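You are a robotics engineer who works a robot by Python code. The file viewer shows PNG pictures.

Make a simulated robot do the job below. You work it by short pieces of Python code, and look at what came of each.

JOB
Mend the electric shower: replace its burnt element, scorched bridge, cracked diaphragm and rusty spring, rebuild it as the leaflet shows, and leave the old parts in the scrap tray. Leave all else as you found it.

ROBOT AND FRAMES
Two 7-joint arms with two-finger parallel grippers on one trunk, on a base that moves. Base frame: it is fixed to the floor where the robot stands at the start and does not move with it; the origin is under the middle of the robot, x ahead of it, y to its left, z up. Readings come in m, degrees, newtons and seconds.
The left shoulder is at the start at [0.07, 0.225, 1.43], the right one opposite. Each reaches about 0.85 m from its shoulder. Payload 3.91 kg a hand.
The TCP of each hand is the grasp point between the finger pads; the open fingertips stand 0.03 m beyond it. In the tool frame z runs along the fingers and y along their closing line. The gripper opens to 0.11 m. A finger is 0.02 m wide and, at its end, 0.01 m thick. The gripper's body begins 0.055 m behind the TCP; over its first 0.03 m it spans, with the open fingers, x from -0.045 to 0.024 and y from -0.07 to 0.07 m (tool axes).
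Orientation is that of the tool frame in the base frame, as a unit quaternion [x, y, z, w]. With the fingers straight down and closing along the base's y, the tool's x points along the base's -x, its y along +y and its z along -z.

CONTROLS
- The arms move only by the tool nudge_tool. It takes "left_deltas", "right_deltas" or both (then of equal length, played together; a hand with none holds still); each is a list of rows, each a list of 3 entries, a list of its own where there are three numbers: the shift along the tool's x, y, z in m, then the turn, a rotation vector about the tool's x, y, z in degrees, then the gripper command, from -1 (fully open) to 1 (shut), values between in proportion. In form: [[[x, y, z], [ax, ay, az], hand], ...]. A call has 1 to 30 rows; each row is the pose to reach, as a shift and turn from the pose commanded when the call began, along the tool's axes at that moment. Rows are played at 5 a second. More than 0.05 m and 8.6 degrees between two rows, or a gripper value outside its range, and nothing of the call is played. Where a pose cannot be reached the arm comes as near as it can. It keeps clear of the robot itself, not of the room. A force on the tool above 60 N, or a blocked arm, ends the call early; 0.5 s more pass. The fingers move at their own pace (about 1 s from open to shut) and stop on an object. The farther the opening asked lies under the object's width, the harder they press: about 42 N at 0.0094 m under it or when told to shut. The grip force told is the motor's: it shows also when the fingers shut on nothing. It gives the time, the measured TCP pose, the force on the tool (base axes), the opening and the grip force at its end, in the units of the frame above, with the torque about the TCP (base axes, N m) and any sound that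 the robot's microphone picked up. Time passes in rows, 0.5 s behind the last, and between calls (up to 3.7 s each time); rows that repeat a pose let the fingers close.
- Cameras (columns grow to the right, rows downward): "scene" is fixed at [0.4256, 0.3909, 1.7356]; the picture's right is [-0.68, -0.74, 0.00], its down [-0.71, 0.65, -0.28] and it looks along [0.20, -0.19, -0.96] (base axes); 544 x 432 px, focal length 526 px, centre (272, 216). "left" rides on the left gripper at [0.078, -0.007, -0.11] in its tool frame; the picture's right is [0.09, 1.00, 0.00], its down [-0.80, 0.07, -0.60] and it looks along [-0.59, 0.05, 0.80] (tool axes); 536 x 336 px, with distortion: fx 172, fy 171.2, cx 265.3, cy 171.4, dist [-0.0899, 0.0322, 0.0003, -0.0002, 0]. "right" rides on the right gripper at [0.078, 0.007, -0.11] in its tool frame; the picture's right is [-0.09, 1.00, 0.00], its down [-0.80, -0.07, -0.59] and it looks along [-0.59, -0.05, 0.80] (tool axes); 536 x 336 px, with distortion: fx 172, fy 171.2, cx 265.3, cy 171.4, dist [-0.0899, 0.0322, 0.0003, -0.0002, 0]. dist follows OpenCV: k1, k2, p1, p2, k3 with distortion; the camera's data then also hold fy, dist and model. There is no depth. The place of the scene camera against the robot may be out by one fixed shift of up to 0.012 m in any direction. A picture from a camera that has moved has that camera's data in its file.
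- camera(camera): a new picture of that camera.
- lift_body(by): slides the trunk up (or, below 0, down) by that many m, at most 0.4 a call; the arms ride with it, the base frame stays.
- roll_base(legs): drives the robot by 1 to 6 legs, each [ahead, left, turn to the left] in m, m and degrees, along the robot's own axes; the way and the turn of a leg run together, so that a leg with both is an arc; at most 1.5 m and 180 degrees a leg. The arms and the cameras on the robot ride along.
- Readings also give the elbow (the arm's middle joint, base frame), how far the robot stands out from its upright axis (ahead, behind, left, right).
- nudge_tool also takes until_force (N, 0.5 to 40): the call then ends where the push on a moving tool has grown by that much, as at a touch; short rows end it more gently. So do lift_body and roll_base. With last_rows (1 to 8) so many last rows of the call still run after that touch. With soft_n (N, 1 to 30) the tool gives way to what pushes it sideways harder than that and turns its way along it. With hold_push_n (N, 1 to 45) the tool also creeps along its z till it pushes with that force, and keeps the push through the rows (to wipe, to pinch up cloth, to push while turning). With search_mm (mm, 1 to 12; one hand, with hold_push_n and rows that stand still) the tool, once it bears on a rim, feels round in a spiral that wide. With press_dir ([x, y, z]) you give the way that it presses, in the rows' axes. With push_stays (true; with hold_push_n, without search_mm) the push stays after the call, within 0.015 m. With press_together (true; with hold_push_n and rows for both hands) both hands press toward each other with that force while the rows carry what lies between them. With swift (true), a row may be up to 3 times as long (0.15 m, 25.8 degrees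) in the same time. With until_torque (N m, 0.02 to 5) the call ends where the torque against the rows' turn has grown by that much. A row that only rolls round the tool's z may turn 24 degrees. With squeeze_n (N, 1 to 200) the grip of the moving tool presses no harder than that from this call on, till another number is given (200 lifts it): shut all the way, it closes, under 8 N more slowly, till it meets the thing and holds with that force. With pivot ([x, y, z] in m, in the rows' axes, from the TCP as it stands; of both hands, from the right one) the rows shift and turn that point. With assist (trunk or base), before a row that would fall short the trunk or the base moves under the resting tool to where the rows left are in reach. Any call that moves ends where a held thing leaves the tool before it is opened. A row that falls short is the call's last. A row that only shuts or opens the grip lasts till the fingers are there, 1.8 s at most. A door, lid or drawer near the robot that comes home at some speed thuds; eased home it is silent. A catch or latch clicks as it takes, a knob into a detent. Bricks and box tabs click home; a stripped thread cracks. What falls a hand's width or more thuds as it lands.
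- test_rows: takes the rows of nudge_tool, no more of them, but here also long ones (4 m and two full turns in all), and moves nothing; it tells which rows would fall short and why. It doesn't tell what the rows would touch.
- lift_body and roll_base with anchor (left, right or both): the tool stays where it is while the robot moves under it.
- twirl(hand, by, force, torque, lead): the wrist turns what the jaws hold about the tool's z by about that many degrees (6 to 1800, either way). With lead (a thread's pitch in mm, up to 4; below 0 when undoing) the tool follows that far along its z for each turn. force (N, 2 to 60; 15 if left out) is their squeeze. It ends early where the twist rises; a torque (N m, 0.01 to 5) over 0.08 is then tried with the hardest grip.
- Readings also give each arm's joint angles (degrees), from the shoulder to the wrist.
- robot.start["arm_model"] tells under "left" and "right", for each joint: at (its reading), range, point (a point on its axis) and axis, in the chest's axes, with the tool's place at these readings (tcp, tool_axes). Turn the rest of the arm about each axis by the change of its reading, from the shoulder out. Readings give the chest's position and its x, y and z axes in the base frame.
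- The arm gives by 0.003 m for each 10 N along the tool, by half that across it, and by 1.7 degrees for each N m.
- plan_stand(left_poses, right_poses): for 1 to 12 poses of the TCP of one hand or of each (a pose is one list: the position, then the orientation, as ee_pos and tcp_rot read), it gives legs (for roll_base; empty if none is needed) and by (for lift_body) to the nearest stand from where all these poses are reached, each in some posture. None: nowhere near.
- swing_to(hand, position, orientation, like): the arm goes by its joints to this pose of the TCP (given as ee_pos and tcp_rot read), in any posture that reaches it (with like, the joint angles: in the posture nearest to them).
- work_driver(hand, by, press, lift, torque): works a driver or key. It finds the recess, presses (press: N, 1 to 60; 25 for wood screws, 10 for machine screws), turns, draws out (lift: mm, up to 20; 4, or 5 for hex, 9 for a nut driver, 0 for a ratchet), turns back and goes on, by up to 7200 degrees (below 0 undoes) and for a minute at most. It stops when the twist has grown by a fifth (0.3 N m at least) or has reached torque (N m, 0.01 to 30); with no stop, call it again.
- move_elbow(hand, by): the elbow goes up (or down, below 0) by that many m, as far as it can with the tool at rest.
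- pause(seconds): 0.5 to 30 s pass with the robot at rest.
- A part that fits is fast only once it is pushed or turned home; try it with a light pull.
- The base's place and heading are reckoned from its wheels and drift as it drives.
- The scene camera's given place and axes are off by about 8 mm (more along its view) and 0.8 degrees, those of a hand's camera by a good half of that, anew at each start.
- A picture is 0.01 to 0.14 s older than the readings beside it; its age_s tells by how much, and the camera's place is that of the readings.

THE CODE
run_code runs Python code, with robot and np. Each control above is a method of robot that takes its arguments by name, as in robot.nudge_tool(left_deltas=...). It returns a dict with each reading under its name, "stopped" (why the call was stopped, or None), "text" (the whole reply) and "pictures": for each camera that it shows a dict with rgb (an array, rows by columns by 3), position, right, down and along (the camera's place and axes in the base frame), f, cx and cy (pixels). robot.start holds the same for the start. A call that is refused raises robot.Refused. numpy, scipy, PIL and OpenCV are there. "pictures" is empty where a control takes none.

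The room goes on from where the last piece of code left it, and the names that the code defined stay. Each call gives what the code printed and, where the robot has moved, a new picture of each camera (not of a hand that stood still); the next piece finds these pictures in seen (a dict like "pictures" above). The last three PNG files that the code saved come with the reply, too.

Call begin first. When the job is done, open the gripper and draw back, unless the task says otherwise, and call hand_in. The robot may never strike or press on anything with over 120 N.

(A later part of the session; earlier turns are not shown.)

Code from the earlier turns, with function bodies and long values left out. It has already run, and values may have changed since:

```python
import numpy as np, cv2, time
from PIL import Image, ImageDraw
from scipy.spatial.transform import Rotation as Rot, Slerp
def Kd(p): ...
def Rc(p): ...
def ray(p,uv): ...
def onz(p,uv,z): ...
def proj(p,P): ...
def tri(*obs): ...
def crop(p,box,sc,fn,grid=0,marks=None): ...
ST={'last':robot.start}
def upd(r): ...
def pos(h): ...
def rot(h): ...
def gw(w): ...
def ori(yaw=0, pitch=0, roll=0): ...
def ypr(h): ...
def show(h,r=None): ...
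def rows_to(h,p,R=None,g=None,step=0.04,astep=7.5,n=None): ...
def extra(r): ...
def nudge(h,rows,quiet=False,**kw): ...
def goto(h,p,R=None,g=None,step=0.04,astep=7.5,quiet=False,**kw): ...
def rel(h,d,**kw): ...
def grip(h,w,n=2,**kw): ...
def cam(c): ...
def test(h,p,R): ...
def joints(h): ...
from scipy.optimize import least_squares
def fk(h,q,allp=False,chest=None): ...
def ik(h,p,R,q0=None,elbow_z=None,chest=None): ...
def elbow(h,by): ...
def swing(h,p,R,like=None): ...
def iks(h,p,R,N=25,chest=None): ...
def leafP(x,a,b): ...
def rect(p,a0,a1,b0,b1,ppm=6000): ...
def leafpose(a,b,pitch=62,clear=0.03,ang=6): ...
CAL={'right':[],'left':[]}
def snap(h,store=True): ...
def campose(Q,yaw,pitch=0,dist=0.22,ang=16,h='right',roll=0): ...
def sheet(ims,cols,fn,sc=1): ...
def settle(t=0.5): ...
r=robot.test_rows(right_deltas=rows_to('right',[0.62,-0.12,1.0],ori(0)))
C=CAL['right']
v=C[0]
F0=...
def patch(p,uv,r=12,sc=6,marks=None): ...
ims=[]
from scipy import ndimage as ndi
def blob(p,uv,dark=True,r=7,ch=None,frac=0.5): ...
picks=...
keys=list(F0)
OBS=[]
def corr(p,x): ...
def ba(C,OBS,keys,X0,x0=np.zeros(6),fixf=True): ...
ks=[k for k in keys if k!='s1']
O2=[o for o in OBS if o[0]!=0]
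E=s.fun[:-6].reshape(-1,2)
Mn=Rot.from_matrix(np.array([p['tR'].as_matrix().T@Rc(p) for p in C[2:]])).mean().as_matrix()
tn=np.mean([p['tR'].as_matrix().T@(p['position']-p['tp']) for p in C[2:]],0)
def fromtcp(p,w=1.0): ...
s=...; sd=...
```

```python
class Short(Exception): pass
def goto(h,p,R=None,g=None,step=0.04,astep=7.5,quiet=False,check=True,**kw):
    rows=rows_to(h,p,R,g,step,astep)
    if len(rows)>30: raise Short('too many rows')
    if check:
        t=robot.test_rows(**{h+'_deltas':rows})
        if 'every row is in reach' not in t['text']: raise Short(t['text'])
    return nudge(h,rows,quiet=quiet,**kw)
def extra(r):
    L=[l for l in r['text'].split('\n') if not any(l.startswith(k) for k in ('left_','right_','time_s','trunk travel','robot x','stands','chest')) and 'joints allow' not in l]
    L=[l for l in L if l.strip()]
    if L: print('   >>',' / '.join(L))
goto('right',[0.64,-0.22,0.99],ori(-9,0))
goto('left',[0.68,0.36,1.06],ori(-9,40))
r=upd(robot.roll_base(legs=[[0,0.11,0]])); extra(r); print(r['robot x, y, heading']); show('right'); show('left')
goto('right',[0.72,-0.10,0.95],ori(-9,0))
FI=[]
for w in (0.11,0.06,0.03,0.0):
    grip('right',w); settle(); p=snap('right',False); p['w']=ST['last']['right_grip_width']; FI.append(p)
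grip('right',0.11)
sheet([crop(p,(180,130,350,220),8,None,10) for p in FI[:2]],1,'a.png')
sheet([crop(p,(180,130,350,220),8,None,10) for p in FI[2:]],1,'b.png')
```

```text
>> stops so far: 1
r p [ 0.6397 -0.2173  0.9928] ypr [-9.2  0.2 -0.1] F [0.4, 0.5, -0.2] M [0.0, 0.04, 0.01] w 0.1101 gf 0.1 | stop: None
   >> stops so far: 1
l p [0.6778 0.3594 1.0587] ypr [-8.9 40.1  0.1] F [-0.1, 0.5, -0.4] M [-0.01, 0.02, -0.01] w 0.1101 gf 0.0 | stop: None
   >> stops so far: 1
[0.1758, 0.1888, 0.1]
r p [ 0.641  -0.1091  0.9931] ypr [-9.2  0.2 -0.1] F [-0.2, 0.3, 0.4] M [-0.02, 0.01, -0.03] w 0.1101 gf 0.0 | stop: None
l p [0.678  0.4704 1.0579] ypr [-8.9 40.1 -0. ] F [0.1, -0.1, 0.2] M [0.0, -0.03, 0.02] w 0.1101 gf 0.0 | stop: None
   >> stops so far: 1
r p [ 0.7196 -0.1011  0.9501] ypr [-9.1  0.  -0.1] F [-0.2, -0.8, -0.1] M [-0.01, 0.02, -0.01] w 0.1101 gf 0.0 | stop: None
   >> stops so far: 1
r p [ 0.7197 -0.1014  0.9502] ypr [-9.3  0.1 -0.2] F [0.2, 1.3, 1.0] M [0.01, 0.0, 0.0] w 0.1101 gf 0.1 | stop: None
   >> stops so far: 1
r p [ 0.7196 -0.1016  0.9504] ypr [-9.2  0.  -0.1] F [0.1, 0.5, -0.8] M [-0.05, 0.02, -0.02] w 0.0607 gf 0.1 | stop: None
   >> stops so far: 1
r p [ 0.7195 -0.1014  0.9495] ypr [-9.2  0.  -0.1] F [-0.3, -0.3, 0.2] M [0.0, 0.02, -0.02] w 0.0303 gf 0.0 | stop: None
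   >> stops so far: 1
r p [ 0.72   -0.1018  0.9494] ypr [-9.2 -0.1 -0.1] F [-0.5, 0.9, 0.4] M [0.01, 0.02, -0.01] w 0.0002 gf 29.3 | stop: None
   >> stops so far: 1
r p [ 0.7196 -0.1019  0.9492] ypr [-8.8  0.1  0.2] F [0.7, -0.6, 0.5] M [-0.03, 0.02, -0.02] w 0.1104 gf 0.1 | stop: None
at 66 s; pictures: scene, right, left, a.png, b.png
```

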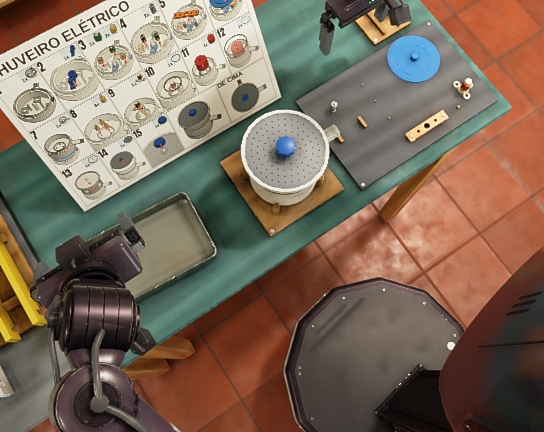

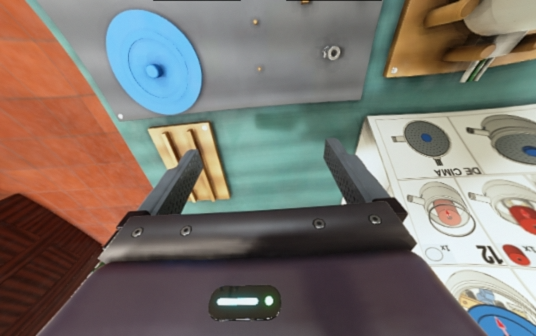

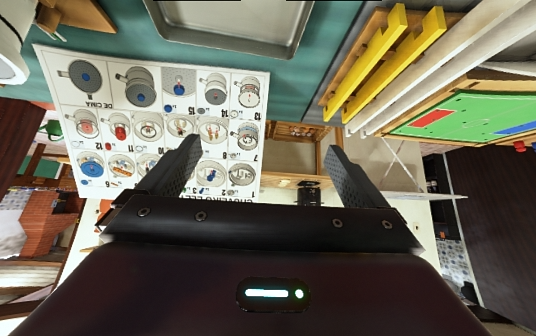

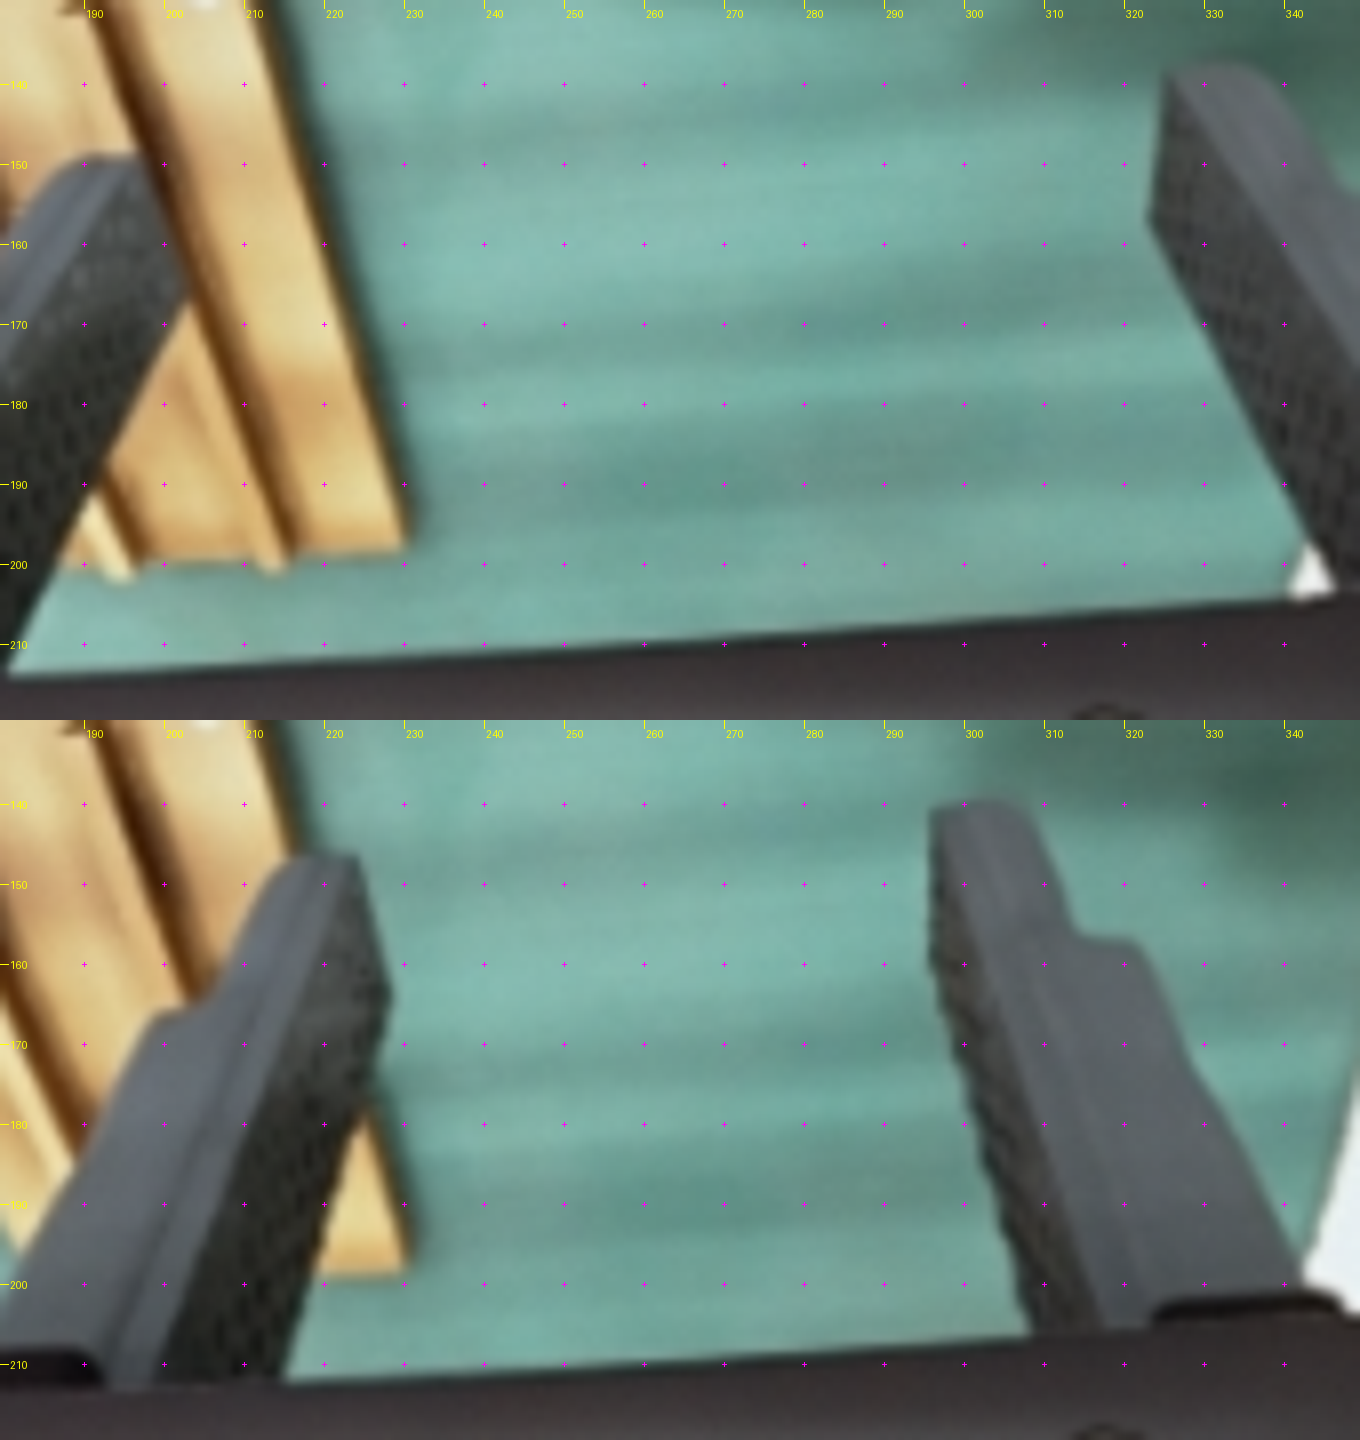

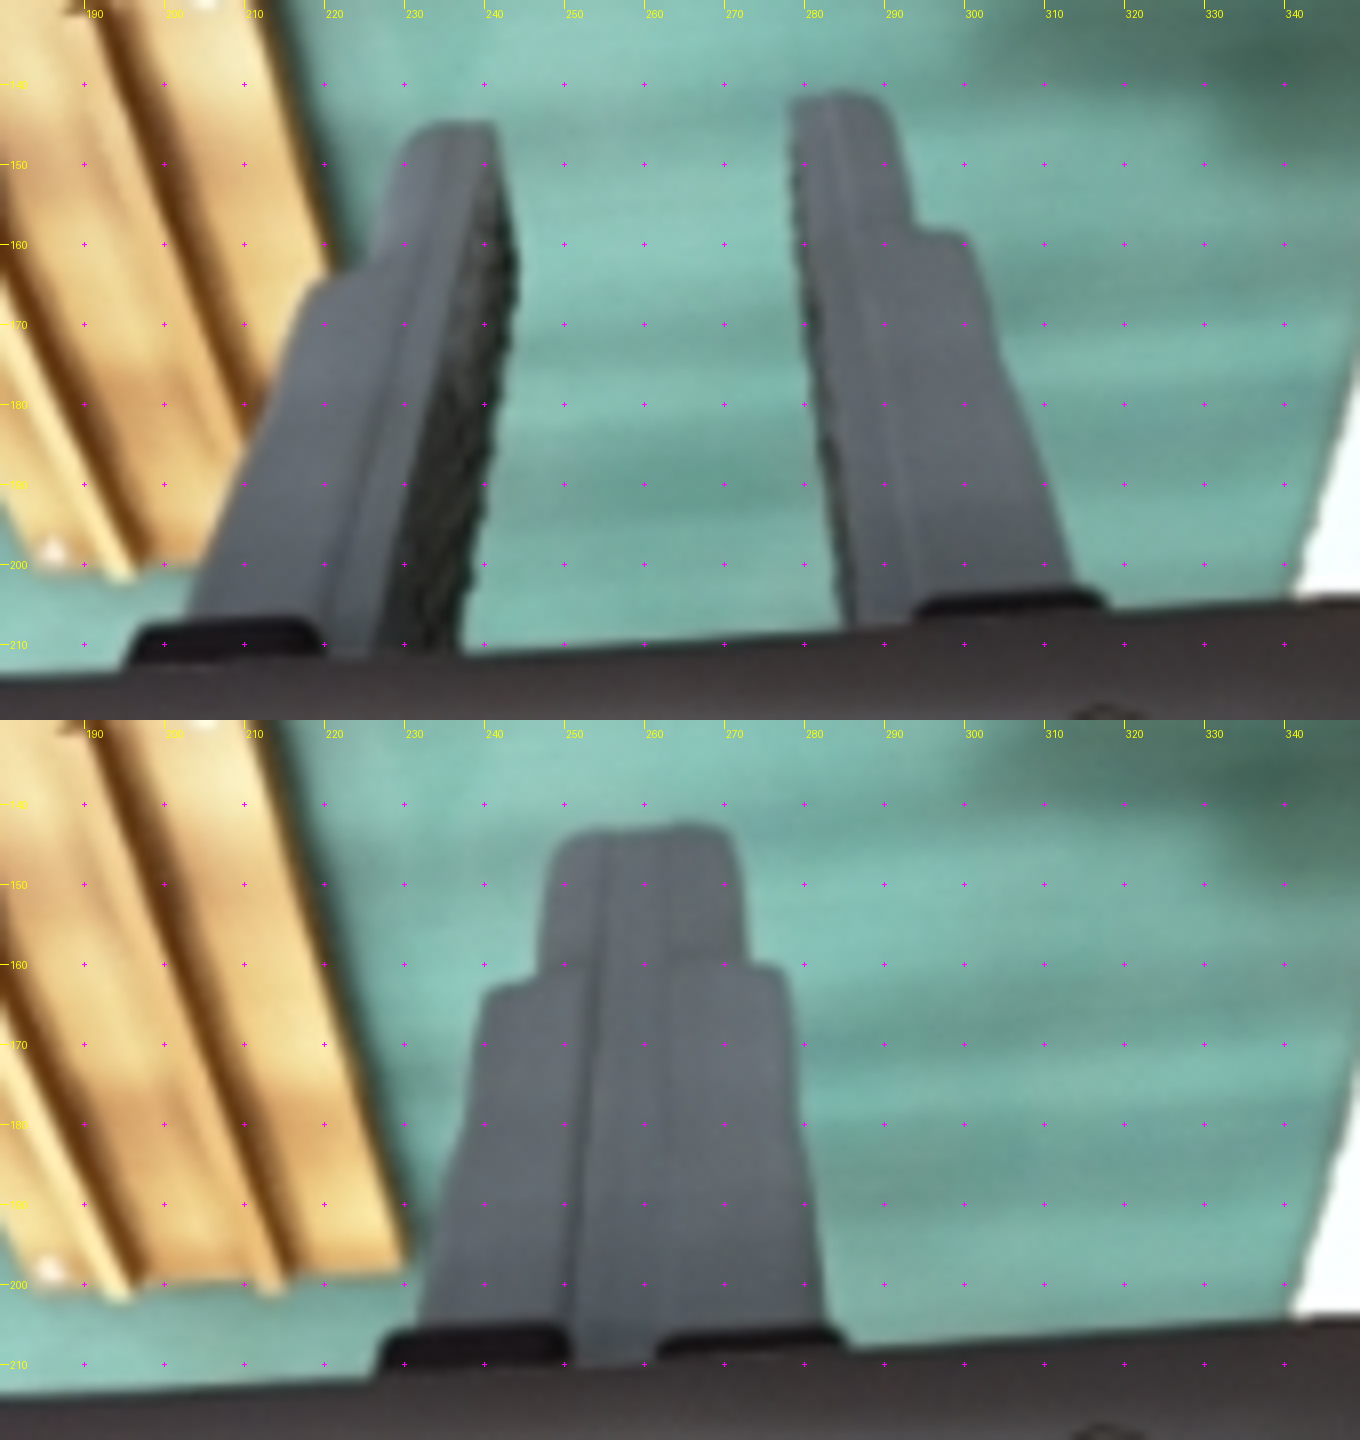

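```python
FC={'right':[((0.01,-0.05505,0.03),(197.0,148.7)),((0.01,0.05505,0.03),(325.0,137.8)),((-0.01,-0.05505,0.03),(203.3,166.5)),((-0.01,0.05505,0.03),(322.7,157.3)),
((0.01,-0.03035,0.03),(224.2,146.3)),((0.01,0.03035,0.03),(295.6,140.2)),((-0.01,-0.03035,0.03),(228.6,164.3)),((-0.01,0.03035,0.03),(295.5,159.5)),
((0.01,-0.01515,0.03),(241.3,144.7)),((0.01,0.01515,0.03),(278.0,141.7)),((0.01,0,0.03),(259.5,143.1))]}
TN={'right':tn.copy()}; MN={'right':Mn.copy()}
def toolpose(p):
    h=p['h']; R2=Rc(p)@MN[h].T; R=Rot.from_matrix([p['tR'].as_matrix(),R2]).mean().as_matrix()
    return (p['tp']+p['position']-R2@TN[h])/2,R
def camat(h,x,t,R,base=None):
    q=dict(base if base is not None else robot.start['pictures'][h]); M=R@MN[h]@Rot.from_rotvec(x[3:6]).as_matrix()
    q['position']=t+R@(TN[h]+x[:3]); q['right'],q['down'],q['along']=M.T; return q
def ba2(h,C,OBS,keys,X0,wf=1.0):
    vs=sorted(set(o[0] for o in OBS)); TP={i:toolpose(C[i]) for i in vs}; nk=len(keys)
    by={i:([keys.index(k) for j,k,uv in OBS if j==i],np.array([uv for j,k,uv in OBS if j==i])) for i in vs}
    def f(z):
        x=z[:6];X=z[6:6+3*nk].reshape(-1,3);N=z[6+3*nk:].reshape(-1,6);e=[]
        for n,i in zip(N,vs):
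            t,R=TP[i]; c=camat(h,x,t+n[:3],R@Rot.from_rotvec(n[3:]).as_matrix())
            e.append((proj(c,X[by[i][0]])-by[i][1]).ravel()/0.25)
        c=camat(h,x,np.zeros(3),np.eye(3))
        e.append(wf*(proj(c,[a for a,b in FC[h]])-np.array([b for a,b in FC[h]])).ravel()/0.5)
        return np.concatenate(e+[N[:,:3].ravel()/0.0005,N[:,3:].ravel()/0.002,x[:3]/0.004,x[3:]/0.008])
    s=least_squares(f,np.concatenate([np.zeros(6),np.ravel(X0),np.zeros(6*len(vs))]),loss='soft_l1',x_scale=0.001)
    sd=np.sqrt(np.diag(np.linalg.inv(s.jac.T@s.jac)))
    x=s.x[:6]; print('mount',x[:3],np.degrees(x[3:]),'sd',sd[:3],np.degrees(sd[3:6]),'rms',np.sqrt(np.mean(s.fun**2)))
    c=camat(h,x,np.zeros(3),np.eye(3)); print('finger res',(proj(c,[a for a,b in FC[h]])-np.array([b for a,b in FC[h]])).round(1).tolist())
    return x,dict(zip(keys,s.x[6:6+3*nk].reshape(-1,3))),s
for wf in (0,1):
    x,X,s=ba2('right',C,O2,ks,[F0[k] for k in ks],wf); print(X)
XM={'right':x}
for yw in (0,-30,-60,-90,-135,-180,45,90):
    for z in (1.05,1.09):
        t=robot.test_rows(right_deltas=rows_to('right',[0.63,0.145,z],ori(yw))); print(yw,z,t['text'][:200])
```

```text
mount [-0.0011  0.0031  0.007 ] [-0.0152  0.2017  0.1891] sd [0.0013 0.0008 0.0038] [0.1731 0.3145 0.3544] rms 0.48625954100882635
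finger res [[0.7, -1.1], [-1.2, -0.7], [0.9, -0.5], [-1.2, -0.3], [0.6, -1.2], [-0.7, -0.9], [1.0, -0.3], [-0.8, -0.5], [0.8, -1.1], [-0.9, -1.0], [-0.0, -1.0]]
{'h1': array([ 0.5146, -0.1282,  0.8435]), 'hc': array([ 0.5179, -0.1096,  0.8405]), 'h2': array([ 0.5218, -0.0911,  0.8395]), 'e1': array([ 0.5092, -0.2155,  0.8343]), 'e2': array([ 0.5379, -0.2193,  0.8347]), 's2': array([ 0.6665, -0.2848,  0.829 ]), 's3': array([ 0.7131, -0.1797,  0.8281])}
mount [-0.0017  0.003   0.0097] [-0.0701  0.1914  0.2439] sd [0.0005 0.0005 0.0005] [0.1513 0.1928 0.184 ] rms 0.5566737482818824
finger res [[-0.4, -0.2], [-0.1, -0.1], [0.1, 0.6], [-0.2, 0.5], [0.0, -0.4], [-0.1, -0.2], [0.5, 0.8], [-0.2, 0.4], [0.4, -0.3], [-0.6, -0.3], [-0.0, -0.2]]
{'h1': array([ 0.5155, -0.1285,  0.8432]), 'hc': array([ 0.5188, -0.1101,  0.8403]), 'h2': array([ 0.5226, -0.0918,  0.8392]), 'e1': array([ 0.51  , -0.2147,  0.8342]), 'e2': array([ 0.5384, -0.2185,  0.8345]), 's2': array([ 0.6655, -0.2833,  0.8289]), 's3': array([ 0.7114, -0.1795,  0.8284])}
0 1.05 every row is in reach
0 1.09 every row is in reach
-30 1.05 right hand would fall short: row 7, 8 (row 7: joint 5, 7 at its end (1 is at the shoulder); short by 0.025 m and 2.0 degrees; another posture of the arm reaches the last pose; with assist the robot lo
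-30 1.09 right hand would fall short: row 6, 7, 8 (row 6: joint 5, 7 at its end (1 is at the shoulder); short by 0.007 m and 1.0 degrees; another posture of the arm reaches the last pose; with assist the robot
-60 1.05 right hand would fall short: row 5, 6, 7, 8 (row 5: joint 5, 7 at its end (1 is at the shoulder); short by 0.018 m and 3.0 degrees; another posture of the arm reaches the last pose; with assist the ro
-60 1.09 right hand would fall short: row 5, 6, 7, 8 (row 5: joint 5, 7 at its end (1 is at the shoulder); short by 0.029 m and 5.0 degrees; another posture of the arm reaches the last pose; with assist the ro
-90 1.05 every row is in reach
-90 1.09 right hand would fall short: row 11 (row 11: joint 6 at its end (1 is at the shoulder); short by 0.014 m and 3.0 degrees; another posture of the arm reaches the last pose; with assist the robot looks 
-135 1.05 every row is in reach
-135 1.09 right hand would fall short: row 17 (row 17: joint 6 at its end (1 is at the shoulder); short by 0.018 m and 7.0 degrees; another posture of the arm reaches the last pose; with assist the robot looks 
-180 1.05 every row is in reach
-180 1.09 right hand would fall short: row 21, 22, 23 (row 21: joint 6, 7 at its end (1 is at the shoulder); short by 0.004 m and 1.0 degrees; another posture of the arm reaches the last pose; with assist the r
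45 1.05 every row is in reach
45 1.09 every row is in reach
90 1.05 every row is in reach
90 1.09 every row is in reach
at 66 s; pictures: scene
```

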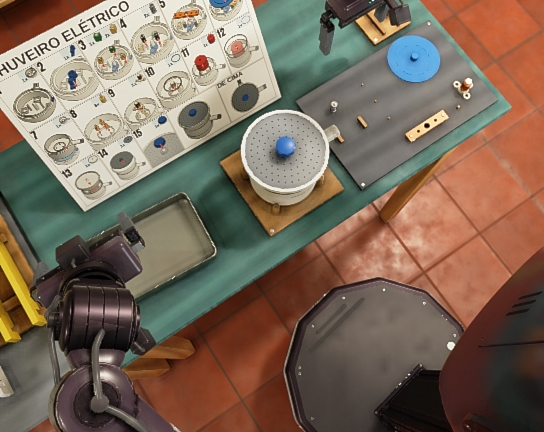

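```python
def extra(r):
    L=[l for l in r['text'].split('\n') if not any(l.startswith(k) for k in ('left_','right_','time_s','trunk travel','robot x','stands','chest','stops so far')) and 'joints allow' not in l]
    L=[l for l in L if l.strip()]
    if L: print('   >>',' / '.join(L))
def cc(p):
    t,R=toolpose(p); return camat(p['h'],XM[p['h']],t,R,p)
goto('right',[0.66,-0.04,1.06],ori(0)); print(joints('right'))
n0=len(CAL['right'])
for p_,yw in [([0.635,0.145,1.055],0),([0.625,0.14,1.055],45),([0.63,0.14,1.055],90)]:
    goto('right',p_,ori(yw)); settle(); snap('right'); print(joints('right'))
sheet([crop(p,(120,0,420,220),2.5,None,20) for p in CAL['right'][n0:]],2,'a.png')
```

```text
r p [ 0.6616 -0.0396  1.0598] ypr [-0.1 -0.2 -0.2] F [0.0, -0.2, -0.1] M [-0.04, 0.0, 0.01] w 0.1104 gf 0.1 | stop: None
[81.6, 45.8, -96.9, 93.5, -77.7, -6.8, 137.4]
r p [0.6345 0.1443 1.0564] ypr [-0.2 -0.2 -0. ] F [-0.3, -0.1, 0.5] M [0.02, 0.02, -0.02] w 0.1104 gf 0.2 | stop: None
[85.4, 18.5, -103.4, 90.4, -75.1, -4.5, 162.0]
r p [0.6242 0.142  1.0542] ypr [45.2 -0.1 -0.5] F [0.2, 0.1, 0.3] M [-0.03, 0.01, 0.0] w 0.1104 gf 0.1 | stop: None
[88.6, 18.3, -108.2, 93.9, -71.6, -3.2, 120.3]
r p [0.6301 0.141  1.0526] ypr [90.3  0.   0.2] F [0.5, 0.2, 0.3] M [0.0, -0.03, -0.05] w 0.1104 gf 0.1 | stop: None
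[94.5, 16.2, -115.9, 93.8, -65.1, 2.7, 77.1]
at 75 s; pictures: scene, right, a.png
```

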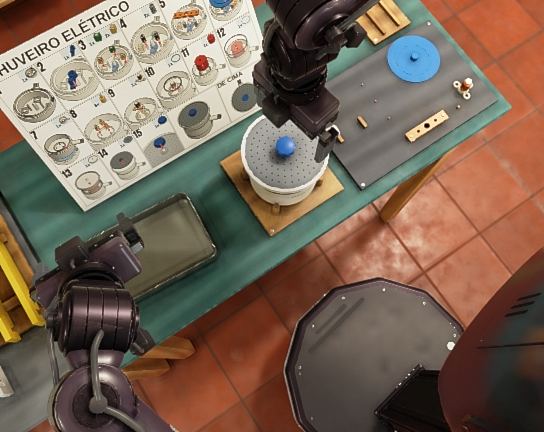

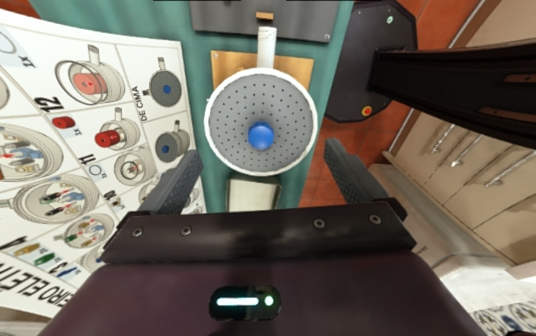

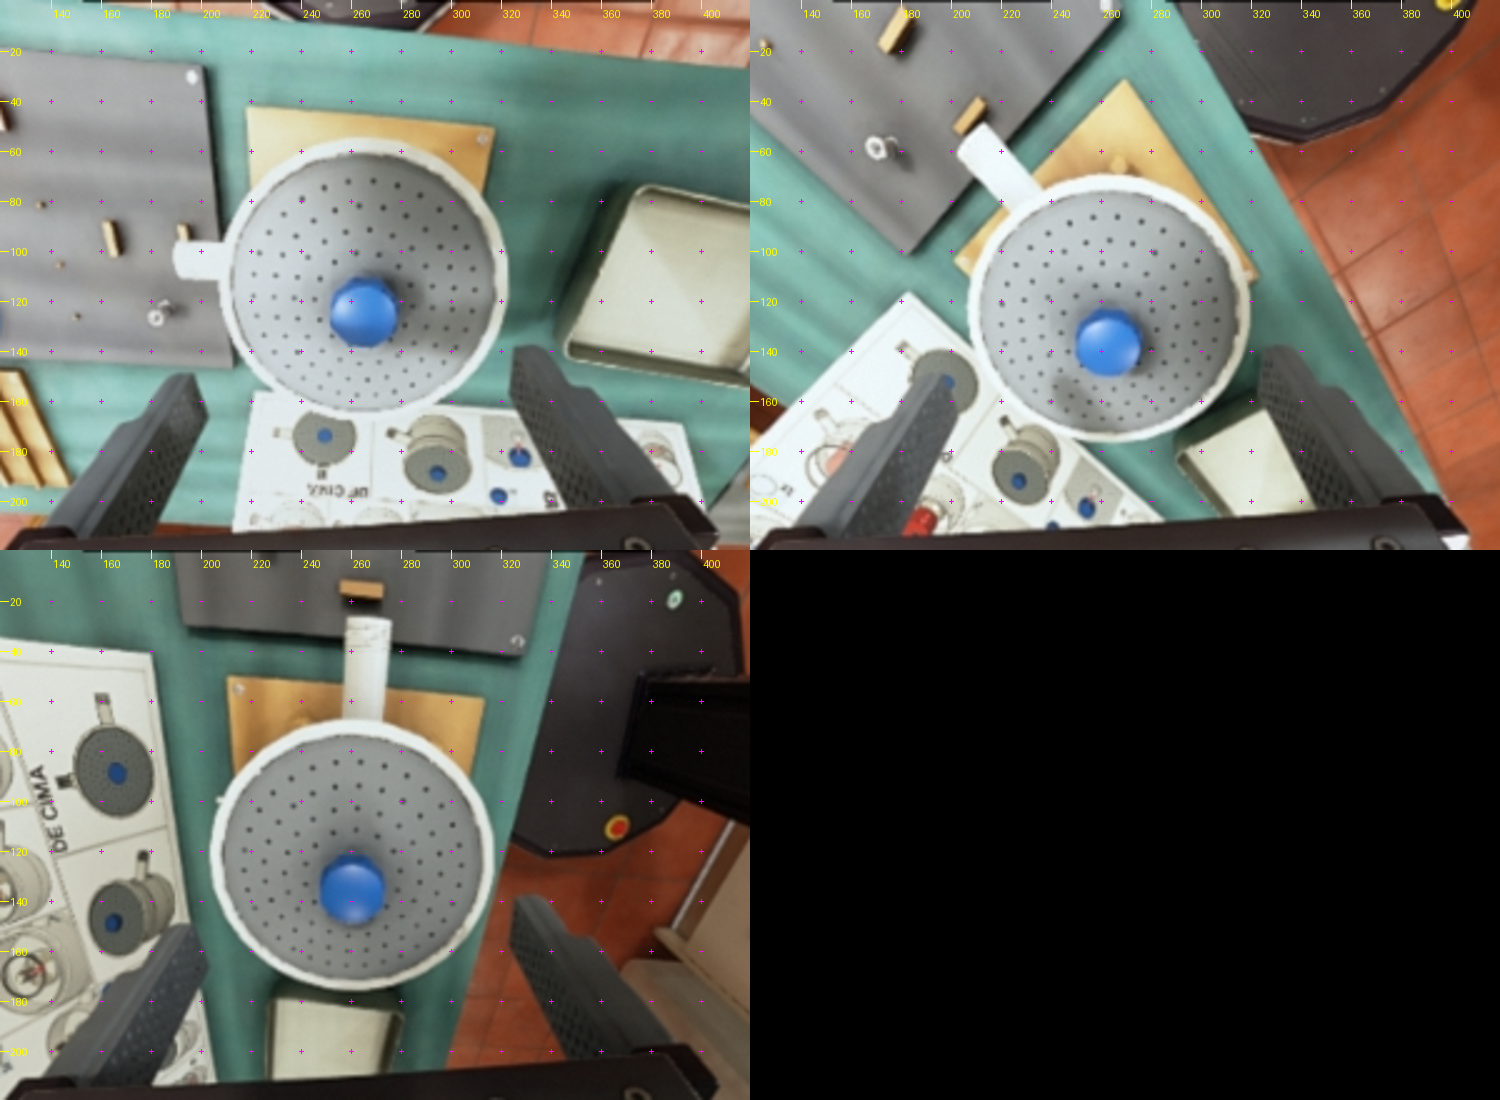

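```python
for p_,yw in [([0.62,0.15,1.04],135),([0.61,0.145,1.04],180),([0.62,0.13,1.04],225),([0.63,0.16,1.04],270)]:
    goto('right',p_,ori(yw)); settle(); snap('right'); print(joints('right'))
V=CAL['right'][n0:]
def dots(p,ctr,z,rmax):
    g=p['rgb'].astype(float).mean(2); d=ndi.gaussian_filter(g,2.0)-ndi.gaussian_filter(g,0.7)
    mx=(d==ndi.maximum_filter(d,5))&(d>5); ys,xs=np.nonzero(mx); out=[]; c=cc(p)
    for x,y in zip(xs,ys):
        if y<3 or y>200 or x<3 or x>530: continue
        X=onz(c,(x,y),z); r=np.hypot(*(X[:2]-ctr))
        px=p['rgb'][y-2:y+3,x-2:x+3].reshape(-1,3).astype(float)
        if 0.014<r<rmax and (px[:,2]-px[:,0]).max()<30:
            dx=(d[y,x+1]-d[y,x-1])/(2*(2*d[y,x]-d[y,x+1]-d[y,x-1])); dy=(d[y+1,x]-d[y-1,x])/(2*(2*d[y,x]-d[y+1,x]-d[y-1,x]))
            out.append((x+dx,y+dy))
    return np.array(out)
print(tri((cc(V[0]),(265,126)),(cc(V[1]),(263,138)),(cc(V[2]),(260.5,136.5))))
import matplotlib; matplotlib.use('Agg'); import matplotlib.pyplot as plt
ctr=np.array([0.628,0.146])
D=[dots(p,ctr,0.96,0.057) for p in V]
fig,ax=plt.subplots(1,3,figsize=(18,6))
for a,z in zip(ax,(0.955,0.96,0.965)):
    for p,d in zip(V,D):
        X=np.array([onz(cc(p),u,z) for u in d]); a.plot(X[:,0],X[:,1],'.')
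    a.set_aspect(1)
plt.tight_layout(); plt.savefig('a.png',dpi=85)
```

```text
r p [0.6202 0.1505 1.0413] ypr [135.1   0.4   0. ] F [-0.5, -0.2, 0.0] M [0.01, -0.03, -0.02] w 0.1104 gf 0.1 | stop: None
[98.4, 12.3, -123.1, 95.3, -57.9, 5.5, 37.3]
r p [0.6093 0.1432 1.0389] ypr [-179.8   -0.1   -0.2] F [-0.5, 0.6, 0.2] M [0.0, 0.0, 0.01] w 0.1104 gf 0.0 | stop: None
[103.7, 10.0, -130.4, 99.4, -50.4, 7.3, -2.9]
r p [0.6208 0.1304 1.0421] ypr [-135.1   -0.     0. ] F [1.2, 0.1, -0.3] M [0.01, 0.0, -0.03] w 0.1104 gf 0.1 | stop: None
[103.2, 11.7, -130.4, 97.8, -51.3, 7.9, -50.8]
r p [0.631  0.1591 1.0389] ypr [-90.2  -0.    0.2] F [0.4, 0.4, -0.9] M [0.0, 0.03, 0.02] w 0.1104 gf 0.0 | stop: None
[102.9, 6.1, -130.7, 93.1, -50.1, 10.6, -93.6]
(array([0.6318, 0.1492, 0.9709]), [0.0004, 0.0004, 0.0002])
Traceback (most recent call last):
  File "code24", line 17, in <module>
    import matplotlib; matplotlib.use('Agg'); import matplotlib.pyplot as plt
    ^^^^^^^^^^^^^^^^^
ModuleNotFoundError: No module named 'matplotlib'
at 84 s; pictures: scene, right
```

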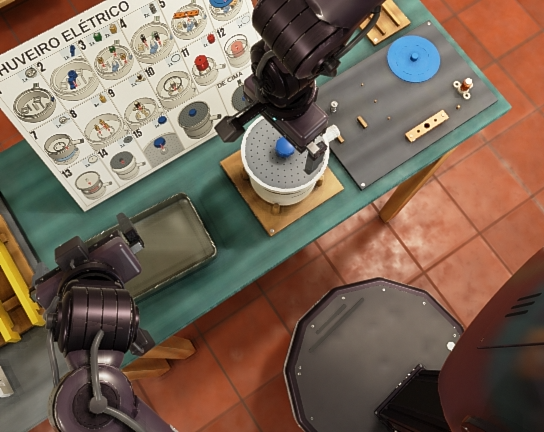

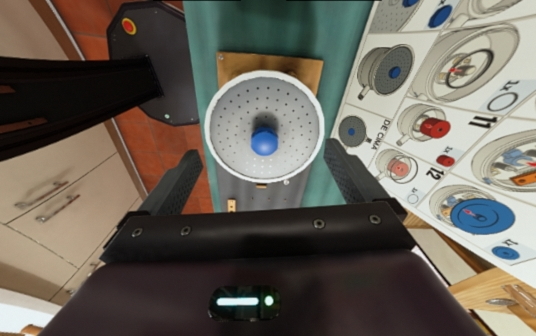

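```python
ctr=np.array([0.631,0.149])
D=[dots(p,ctr,0.95,0.057) for p in V]
cols=[(255,0,0),(0,160,0),(0,0,255),(200,160,0),(200,0,200),(0,180,180),(0,0,0)]
ims=[]
for z in (0.945,0.95,0.955):
    im=Image.new('RGB',(520,520),'white'); d=ImageDraw.Draw(im)
    for p,dd,c in zip(V,D,cols):
        q=cc(p)
        for u in dd:
            X=(onz(q,u,z)[:2]-ctr)*4000+260; d.ellipse([X[0]-2,X[1]-2,X[0]+2,X[1]+2],fill=c)
    ims.append(im)
sheet(ims,3,'a.png')
```

```text
at 84 s; pictures: a.png
```

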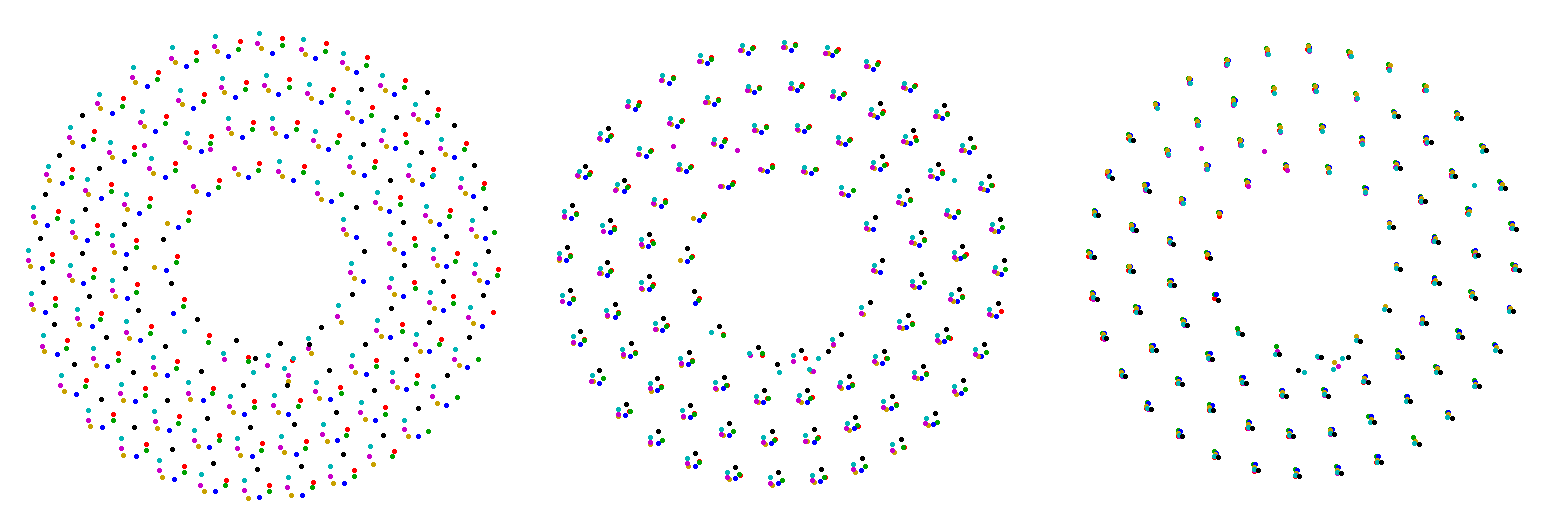

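```python
allp=[(i,u,onz(cc(p),u,0.954)) for i,(p,d) in enumerate(zip(V,D)) for u in d]
cl=[]
for i,u,X in allp:
    for c in cl:
        if np.linalg.norm(c[0][2]-X)<0.003: c.append((i,u,X)); break
    else: cl.append([(i,u,X)])
cl=[c for c in cl if len(c)==7 and np.hypot(*(c[0][2][:2]-ctr))>0.04][::2]; print(len(cl))
O3=[(n0+i,'d%d'%k,u) for k,c in enumerate(cl) for i,u,X in c]
x,X,s=ba2('right',CAL['right'],O2+O3,ks+['d%d'%k for k in range(len(cl))],[F0[k] for k in ks]+[c[0][2] for c in cl])
XM['right']=x
Xd=np.array([X['d%d'%k] for k in range(len(cl))]); rr=np.hypot(*(Xd[:,:2]-ctr).T)
def circfit(P):
    s=least_squares(lambda c:np.hypot(*(P[:,:2]-c[:2]).T)-c[2],[*P[:,:2].mean(0),0.03],loss='soft_l1',f_scale=0.0005); return s.x
print(circfit(Xd[rr>0.049]),Xd[:,2].mean(),Xd[:,2].std())
def ortho(p,c,z,half=0.08,ppm=4000,grid=0.01,circ=(),pts=(),cal=True):
    q=cc(p) if cal else p; n=int(2*half*ppm); t=np.linspace(half,-half,n)
    Y,Xx=np.meshgrid(c[1]+t,c[0]+t); P=np.stack([Xx.ravel(),Y.ravel(),np.full(n*n,z)],1)
    uv=proj(q,P).astype(np.float32).reshape(n,n,2)
    im=Image.fromarray(cv2.remap(p['rgb'],uv[...,0],uv[...,1],cv2.INTER_CUBIC)); d=ImageDraw.Draw(im)
    f=lambda x,y:((half-(y-c[1]))/(2*half)*(n-1),(half-(x-c[0]))/(2*half)*(n-1))
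    if grid:
        gx=np.arange(np.ceil((c[0]-half)/grid),np.floor((c[0]+half)/grid)+1)*grid; gy=np.arange(np.ceil((c[1]-half)/grid),np.floor((c[1]+half)/grid)+1)*grid
        for x in gx:
            d.text((1,f(x,0)[1]-5),'%d'%round(x*1000),fill=(255,0,255))
            for y in gy:
                u,v=f(x,y); d.line([u-1,v,u+1,v],fill=(255,0,255)); d.line([u,v-1,u,v+1],fill=(255,0,255))
        for y in gy: d.text((f(0,y)[0]-9,1),'%d'%round(y*1000),fill=(255,0,255))
    for x,y,r in circ:
        for a in np.arange(0,360,10 if r>0.01 else 30):
            u,v=f(x+r*np.cos(np.radians(a)),y+r*np.sin(np.radians(a))); d.ellipse([u-1,v-1,u+1,v+1],fill=(0,255,0))
    for x,y in pts:
        u,v=f(x,y); d.line([u-5,v,u+5,v],fill=(255,0,0)); d.line([u,v-5,u,v+5],fill=(255,0,0))
    return im
AX=circfit(Xd[rr>0.049])[:2]
sheet([ortho(V[i],AX,0.956,0.085,3000,circ=[(*AX,0.0675),(*AX,0.0635)]) for i in (0,2,4)]+[ortho(V[i],AX,0.973,0.03,8500,circ=[(*AX,0.0145)]) for i in (0,2,4)],3,'a.png')
```

```text
19
mount [-0.0015  0.0031  0.0098] [-0.1335  0.1579  0.2781] sd [0.0004 0.0005 0.0005] [0.1093 0.1724 0.1804] rms 0.41858145217882947
finger res [[-0.3, -0.1], [-0.1, -0.1], [0.1, 0.7], [-0.2, 0.5], [0.0, -0.3], [-0.1, -0.2], [0.6, 0.8], [-0.2, 0.4], [0.4, -0.3], [-0.6, -0.3], [-0.0, -0.2]]
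[0.6317 0.1494 0.0534] 0.9540112631549821 0.00012264947836095137
at 84 s; pictures: a.png
```

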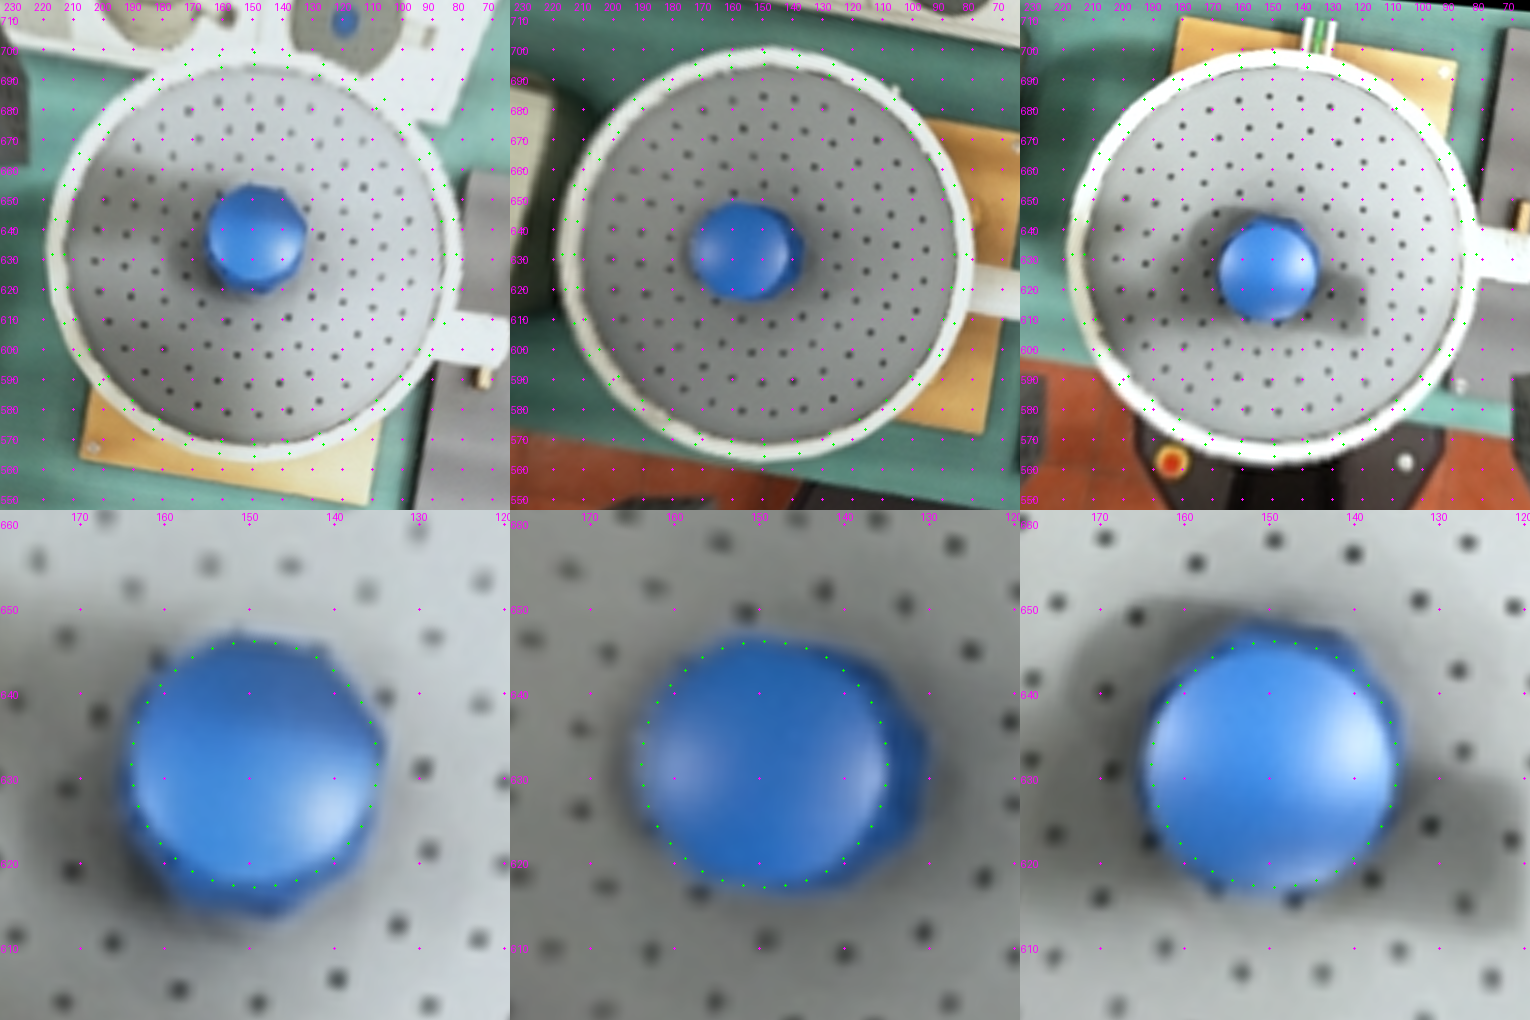

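```python
goto('right',[0.64,0.10,1.07],ori(180))
goto('right',[0.64,-0.16,1.05],ori(90)); print(joints('right'),ST['last']['right_elbow'])
for yw,pit,d,Q in [(-45,35,0.2,[*AX,0.95]),(-60,10,0.21,[*AX,0.95]),(-80,45,0.22,[*AX,0.93])]:
    p,R=campose(Q,yw,pit,d,h='left'); print(p,ik('left',p,R)); test('left',p,R)
```

```text
r p [0.6372 0.1    1.0718] ypr [-179.9    0.     0.2] F [0.4, -0.1, 0.7] M [-0.03, -0.01, -0.05] w 0.1104 gf 0.2 | stop: None
r p [ 0.6414 -0.1599  1.047 ] ypr [90.1  0.6  0.1] F [0.1, -0.5, 0.0] M [0.0, 0.0, 0.01] w 0.1104 gf 0.1 | stop: None
[92.9, 60.9, -115.3, 95.0, -66.7, -0.2, 33.7] [0.4089, -0.2947, 1.426]
[0.6165 0.1745 1.0305] (array([ -0. ,   9.9, -25.4, 109.1, -44. , -63. ,  30. ]), 0.0, 0.0, array([0.2664, 0.452 , 1.1285]))
every row is in reach
[0.6397 0.1496 1.044 ] (array([  11.7,  -21.2,   -9.3,   88. ,  -59.3, -102.9,   10.9]), 0.0, 0.0, array([0.3243, 0.2973, 1.1565]))
every row is in reach
[0.6282 0.2092 1.014 ] (array([ 10.3,   9.4,  -8.7,  89.9, -81.6, -36.3,  14.4]), 0.0, 0.0, array([0.321 , 0.4548, 1.1374]))
every row is in reach
at 91 s; pictures: scene, right
```

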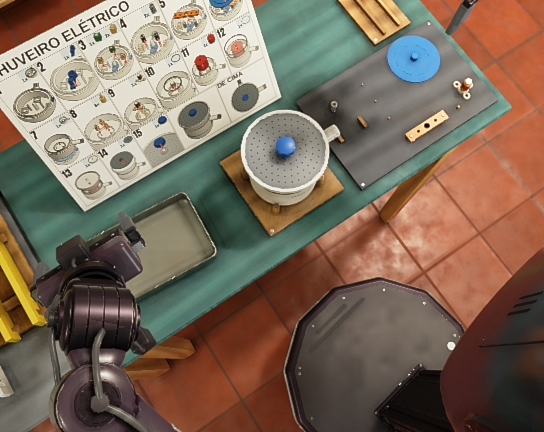

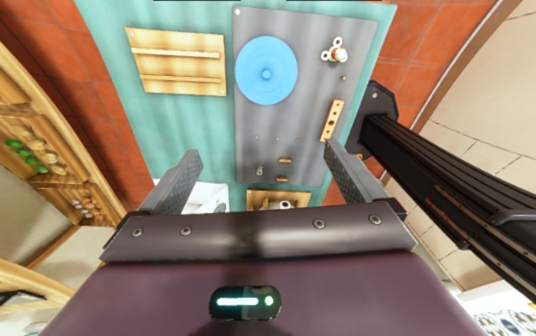

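```python
for yw,pit,d,Q in [(-10,25,0.22,[*AX,0.95]),(-45,35,0.205,[*AX,0.95]),(-60,10,0.21,[*AX,0.95]),(-80,40,0.22,[*AX,0.94])]:
    p,R=campose(Q,yw,pit,d,h='left'); goto('left',p,R); settle(); snap('left')
goto('left',[0.63,0.32,1.03],ori(-80,45))
goto('left',[0.63,0.30,0.96],ori(-80,50)); settle(); snap('left')
sheet([crop(p,(120,0,420,220),2.5,None,20) for p in CAL['left'][:4]],2,'a.png')
crop(CAL['left'][4],(100,0,440,220),4.4,None).rotate(180).save('b.png')
```

```text
l p [0.6107 0.1619 1.0491] ypr [-10.3  24.8   0.3] F [-0.4, 0.5, -0.4] M [-0.01, -0.01, -0.02] w 0.1101 gf 0.0 | stop: None
l p [0.6086 0.1787 1.0328] ypr [-44.8  35.3  -0.3] F [-0.2, 0.6, 0.6] M [0.02, -0.04, 0.01] w 0.1101 gf 0.1 | stop: None
l p [0.6401 0.1503 1.042 ] ypr [-59.7  10.1   0.1] F [-0.5, -0.2, 0.7] M [0.02, 0.0, -0.04] w 0.1101 gf 0.0 | stop: None
l p [0.6289 0.2032 1.0291] ypr [-80.2  39.7  -0.3] F [0.1, 0.4, -0.1] M [0.0, -0.02, -0.01] w 0.1101 gf 0.0 | stop: None
l p [0.6271 0.3222 1.0318] ypr [-79.9  44.6  -0.4] F [0.0, 0.4, 0.4] M [0.04, 0.0, 0.0] w 0.1101 gf 0.1 | stop: None
l p [0.6331 0.2976 0.9593] ypr [-80.1  50.    0.5] F [0.4, -0.6, 0.1] M [-0.01, 0.05, -0.03] w 0.1101 gf 0.0 | stop: None
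at 105 s; pictures: scene, left, a.png, b.png
```

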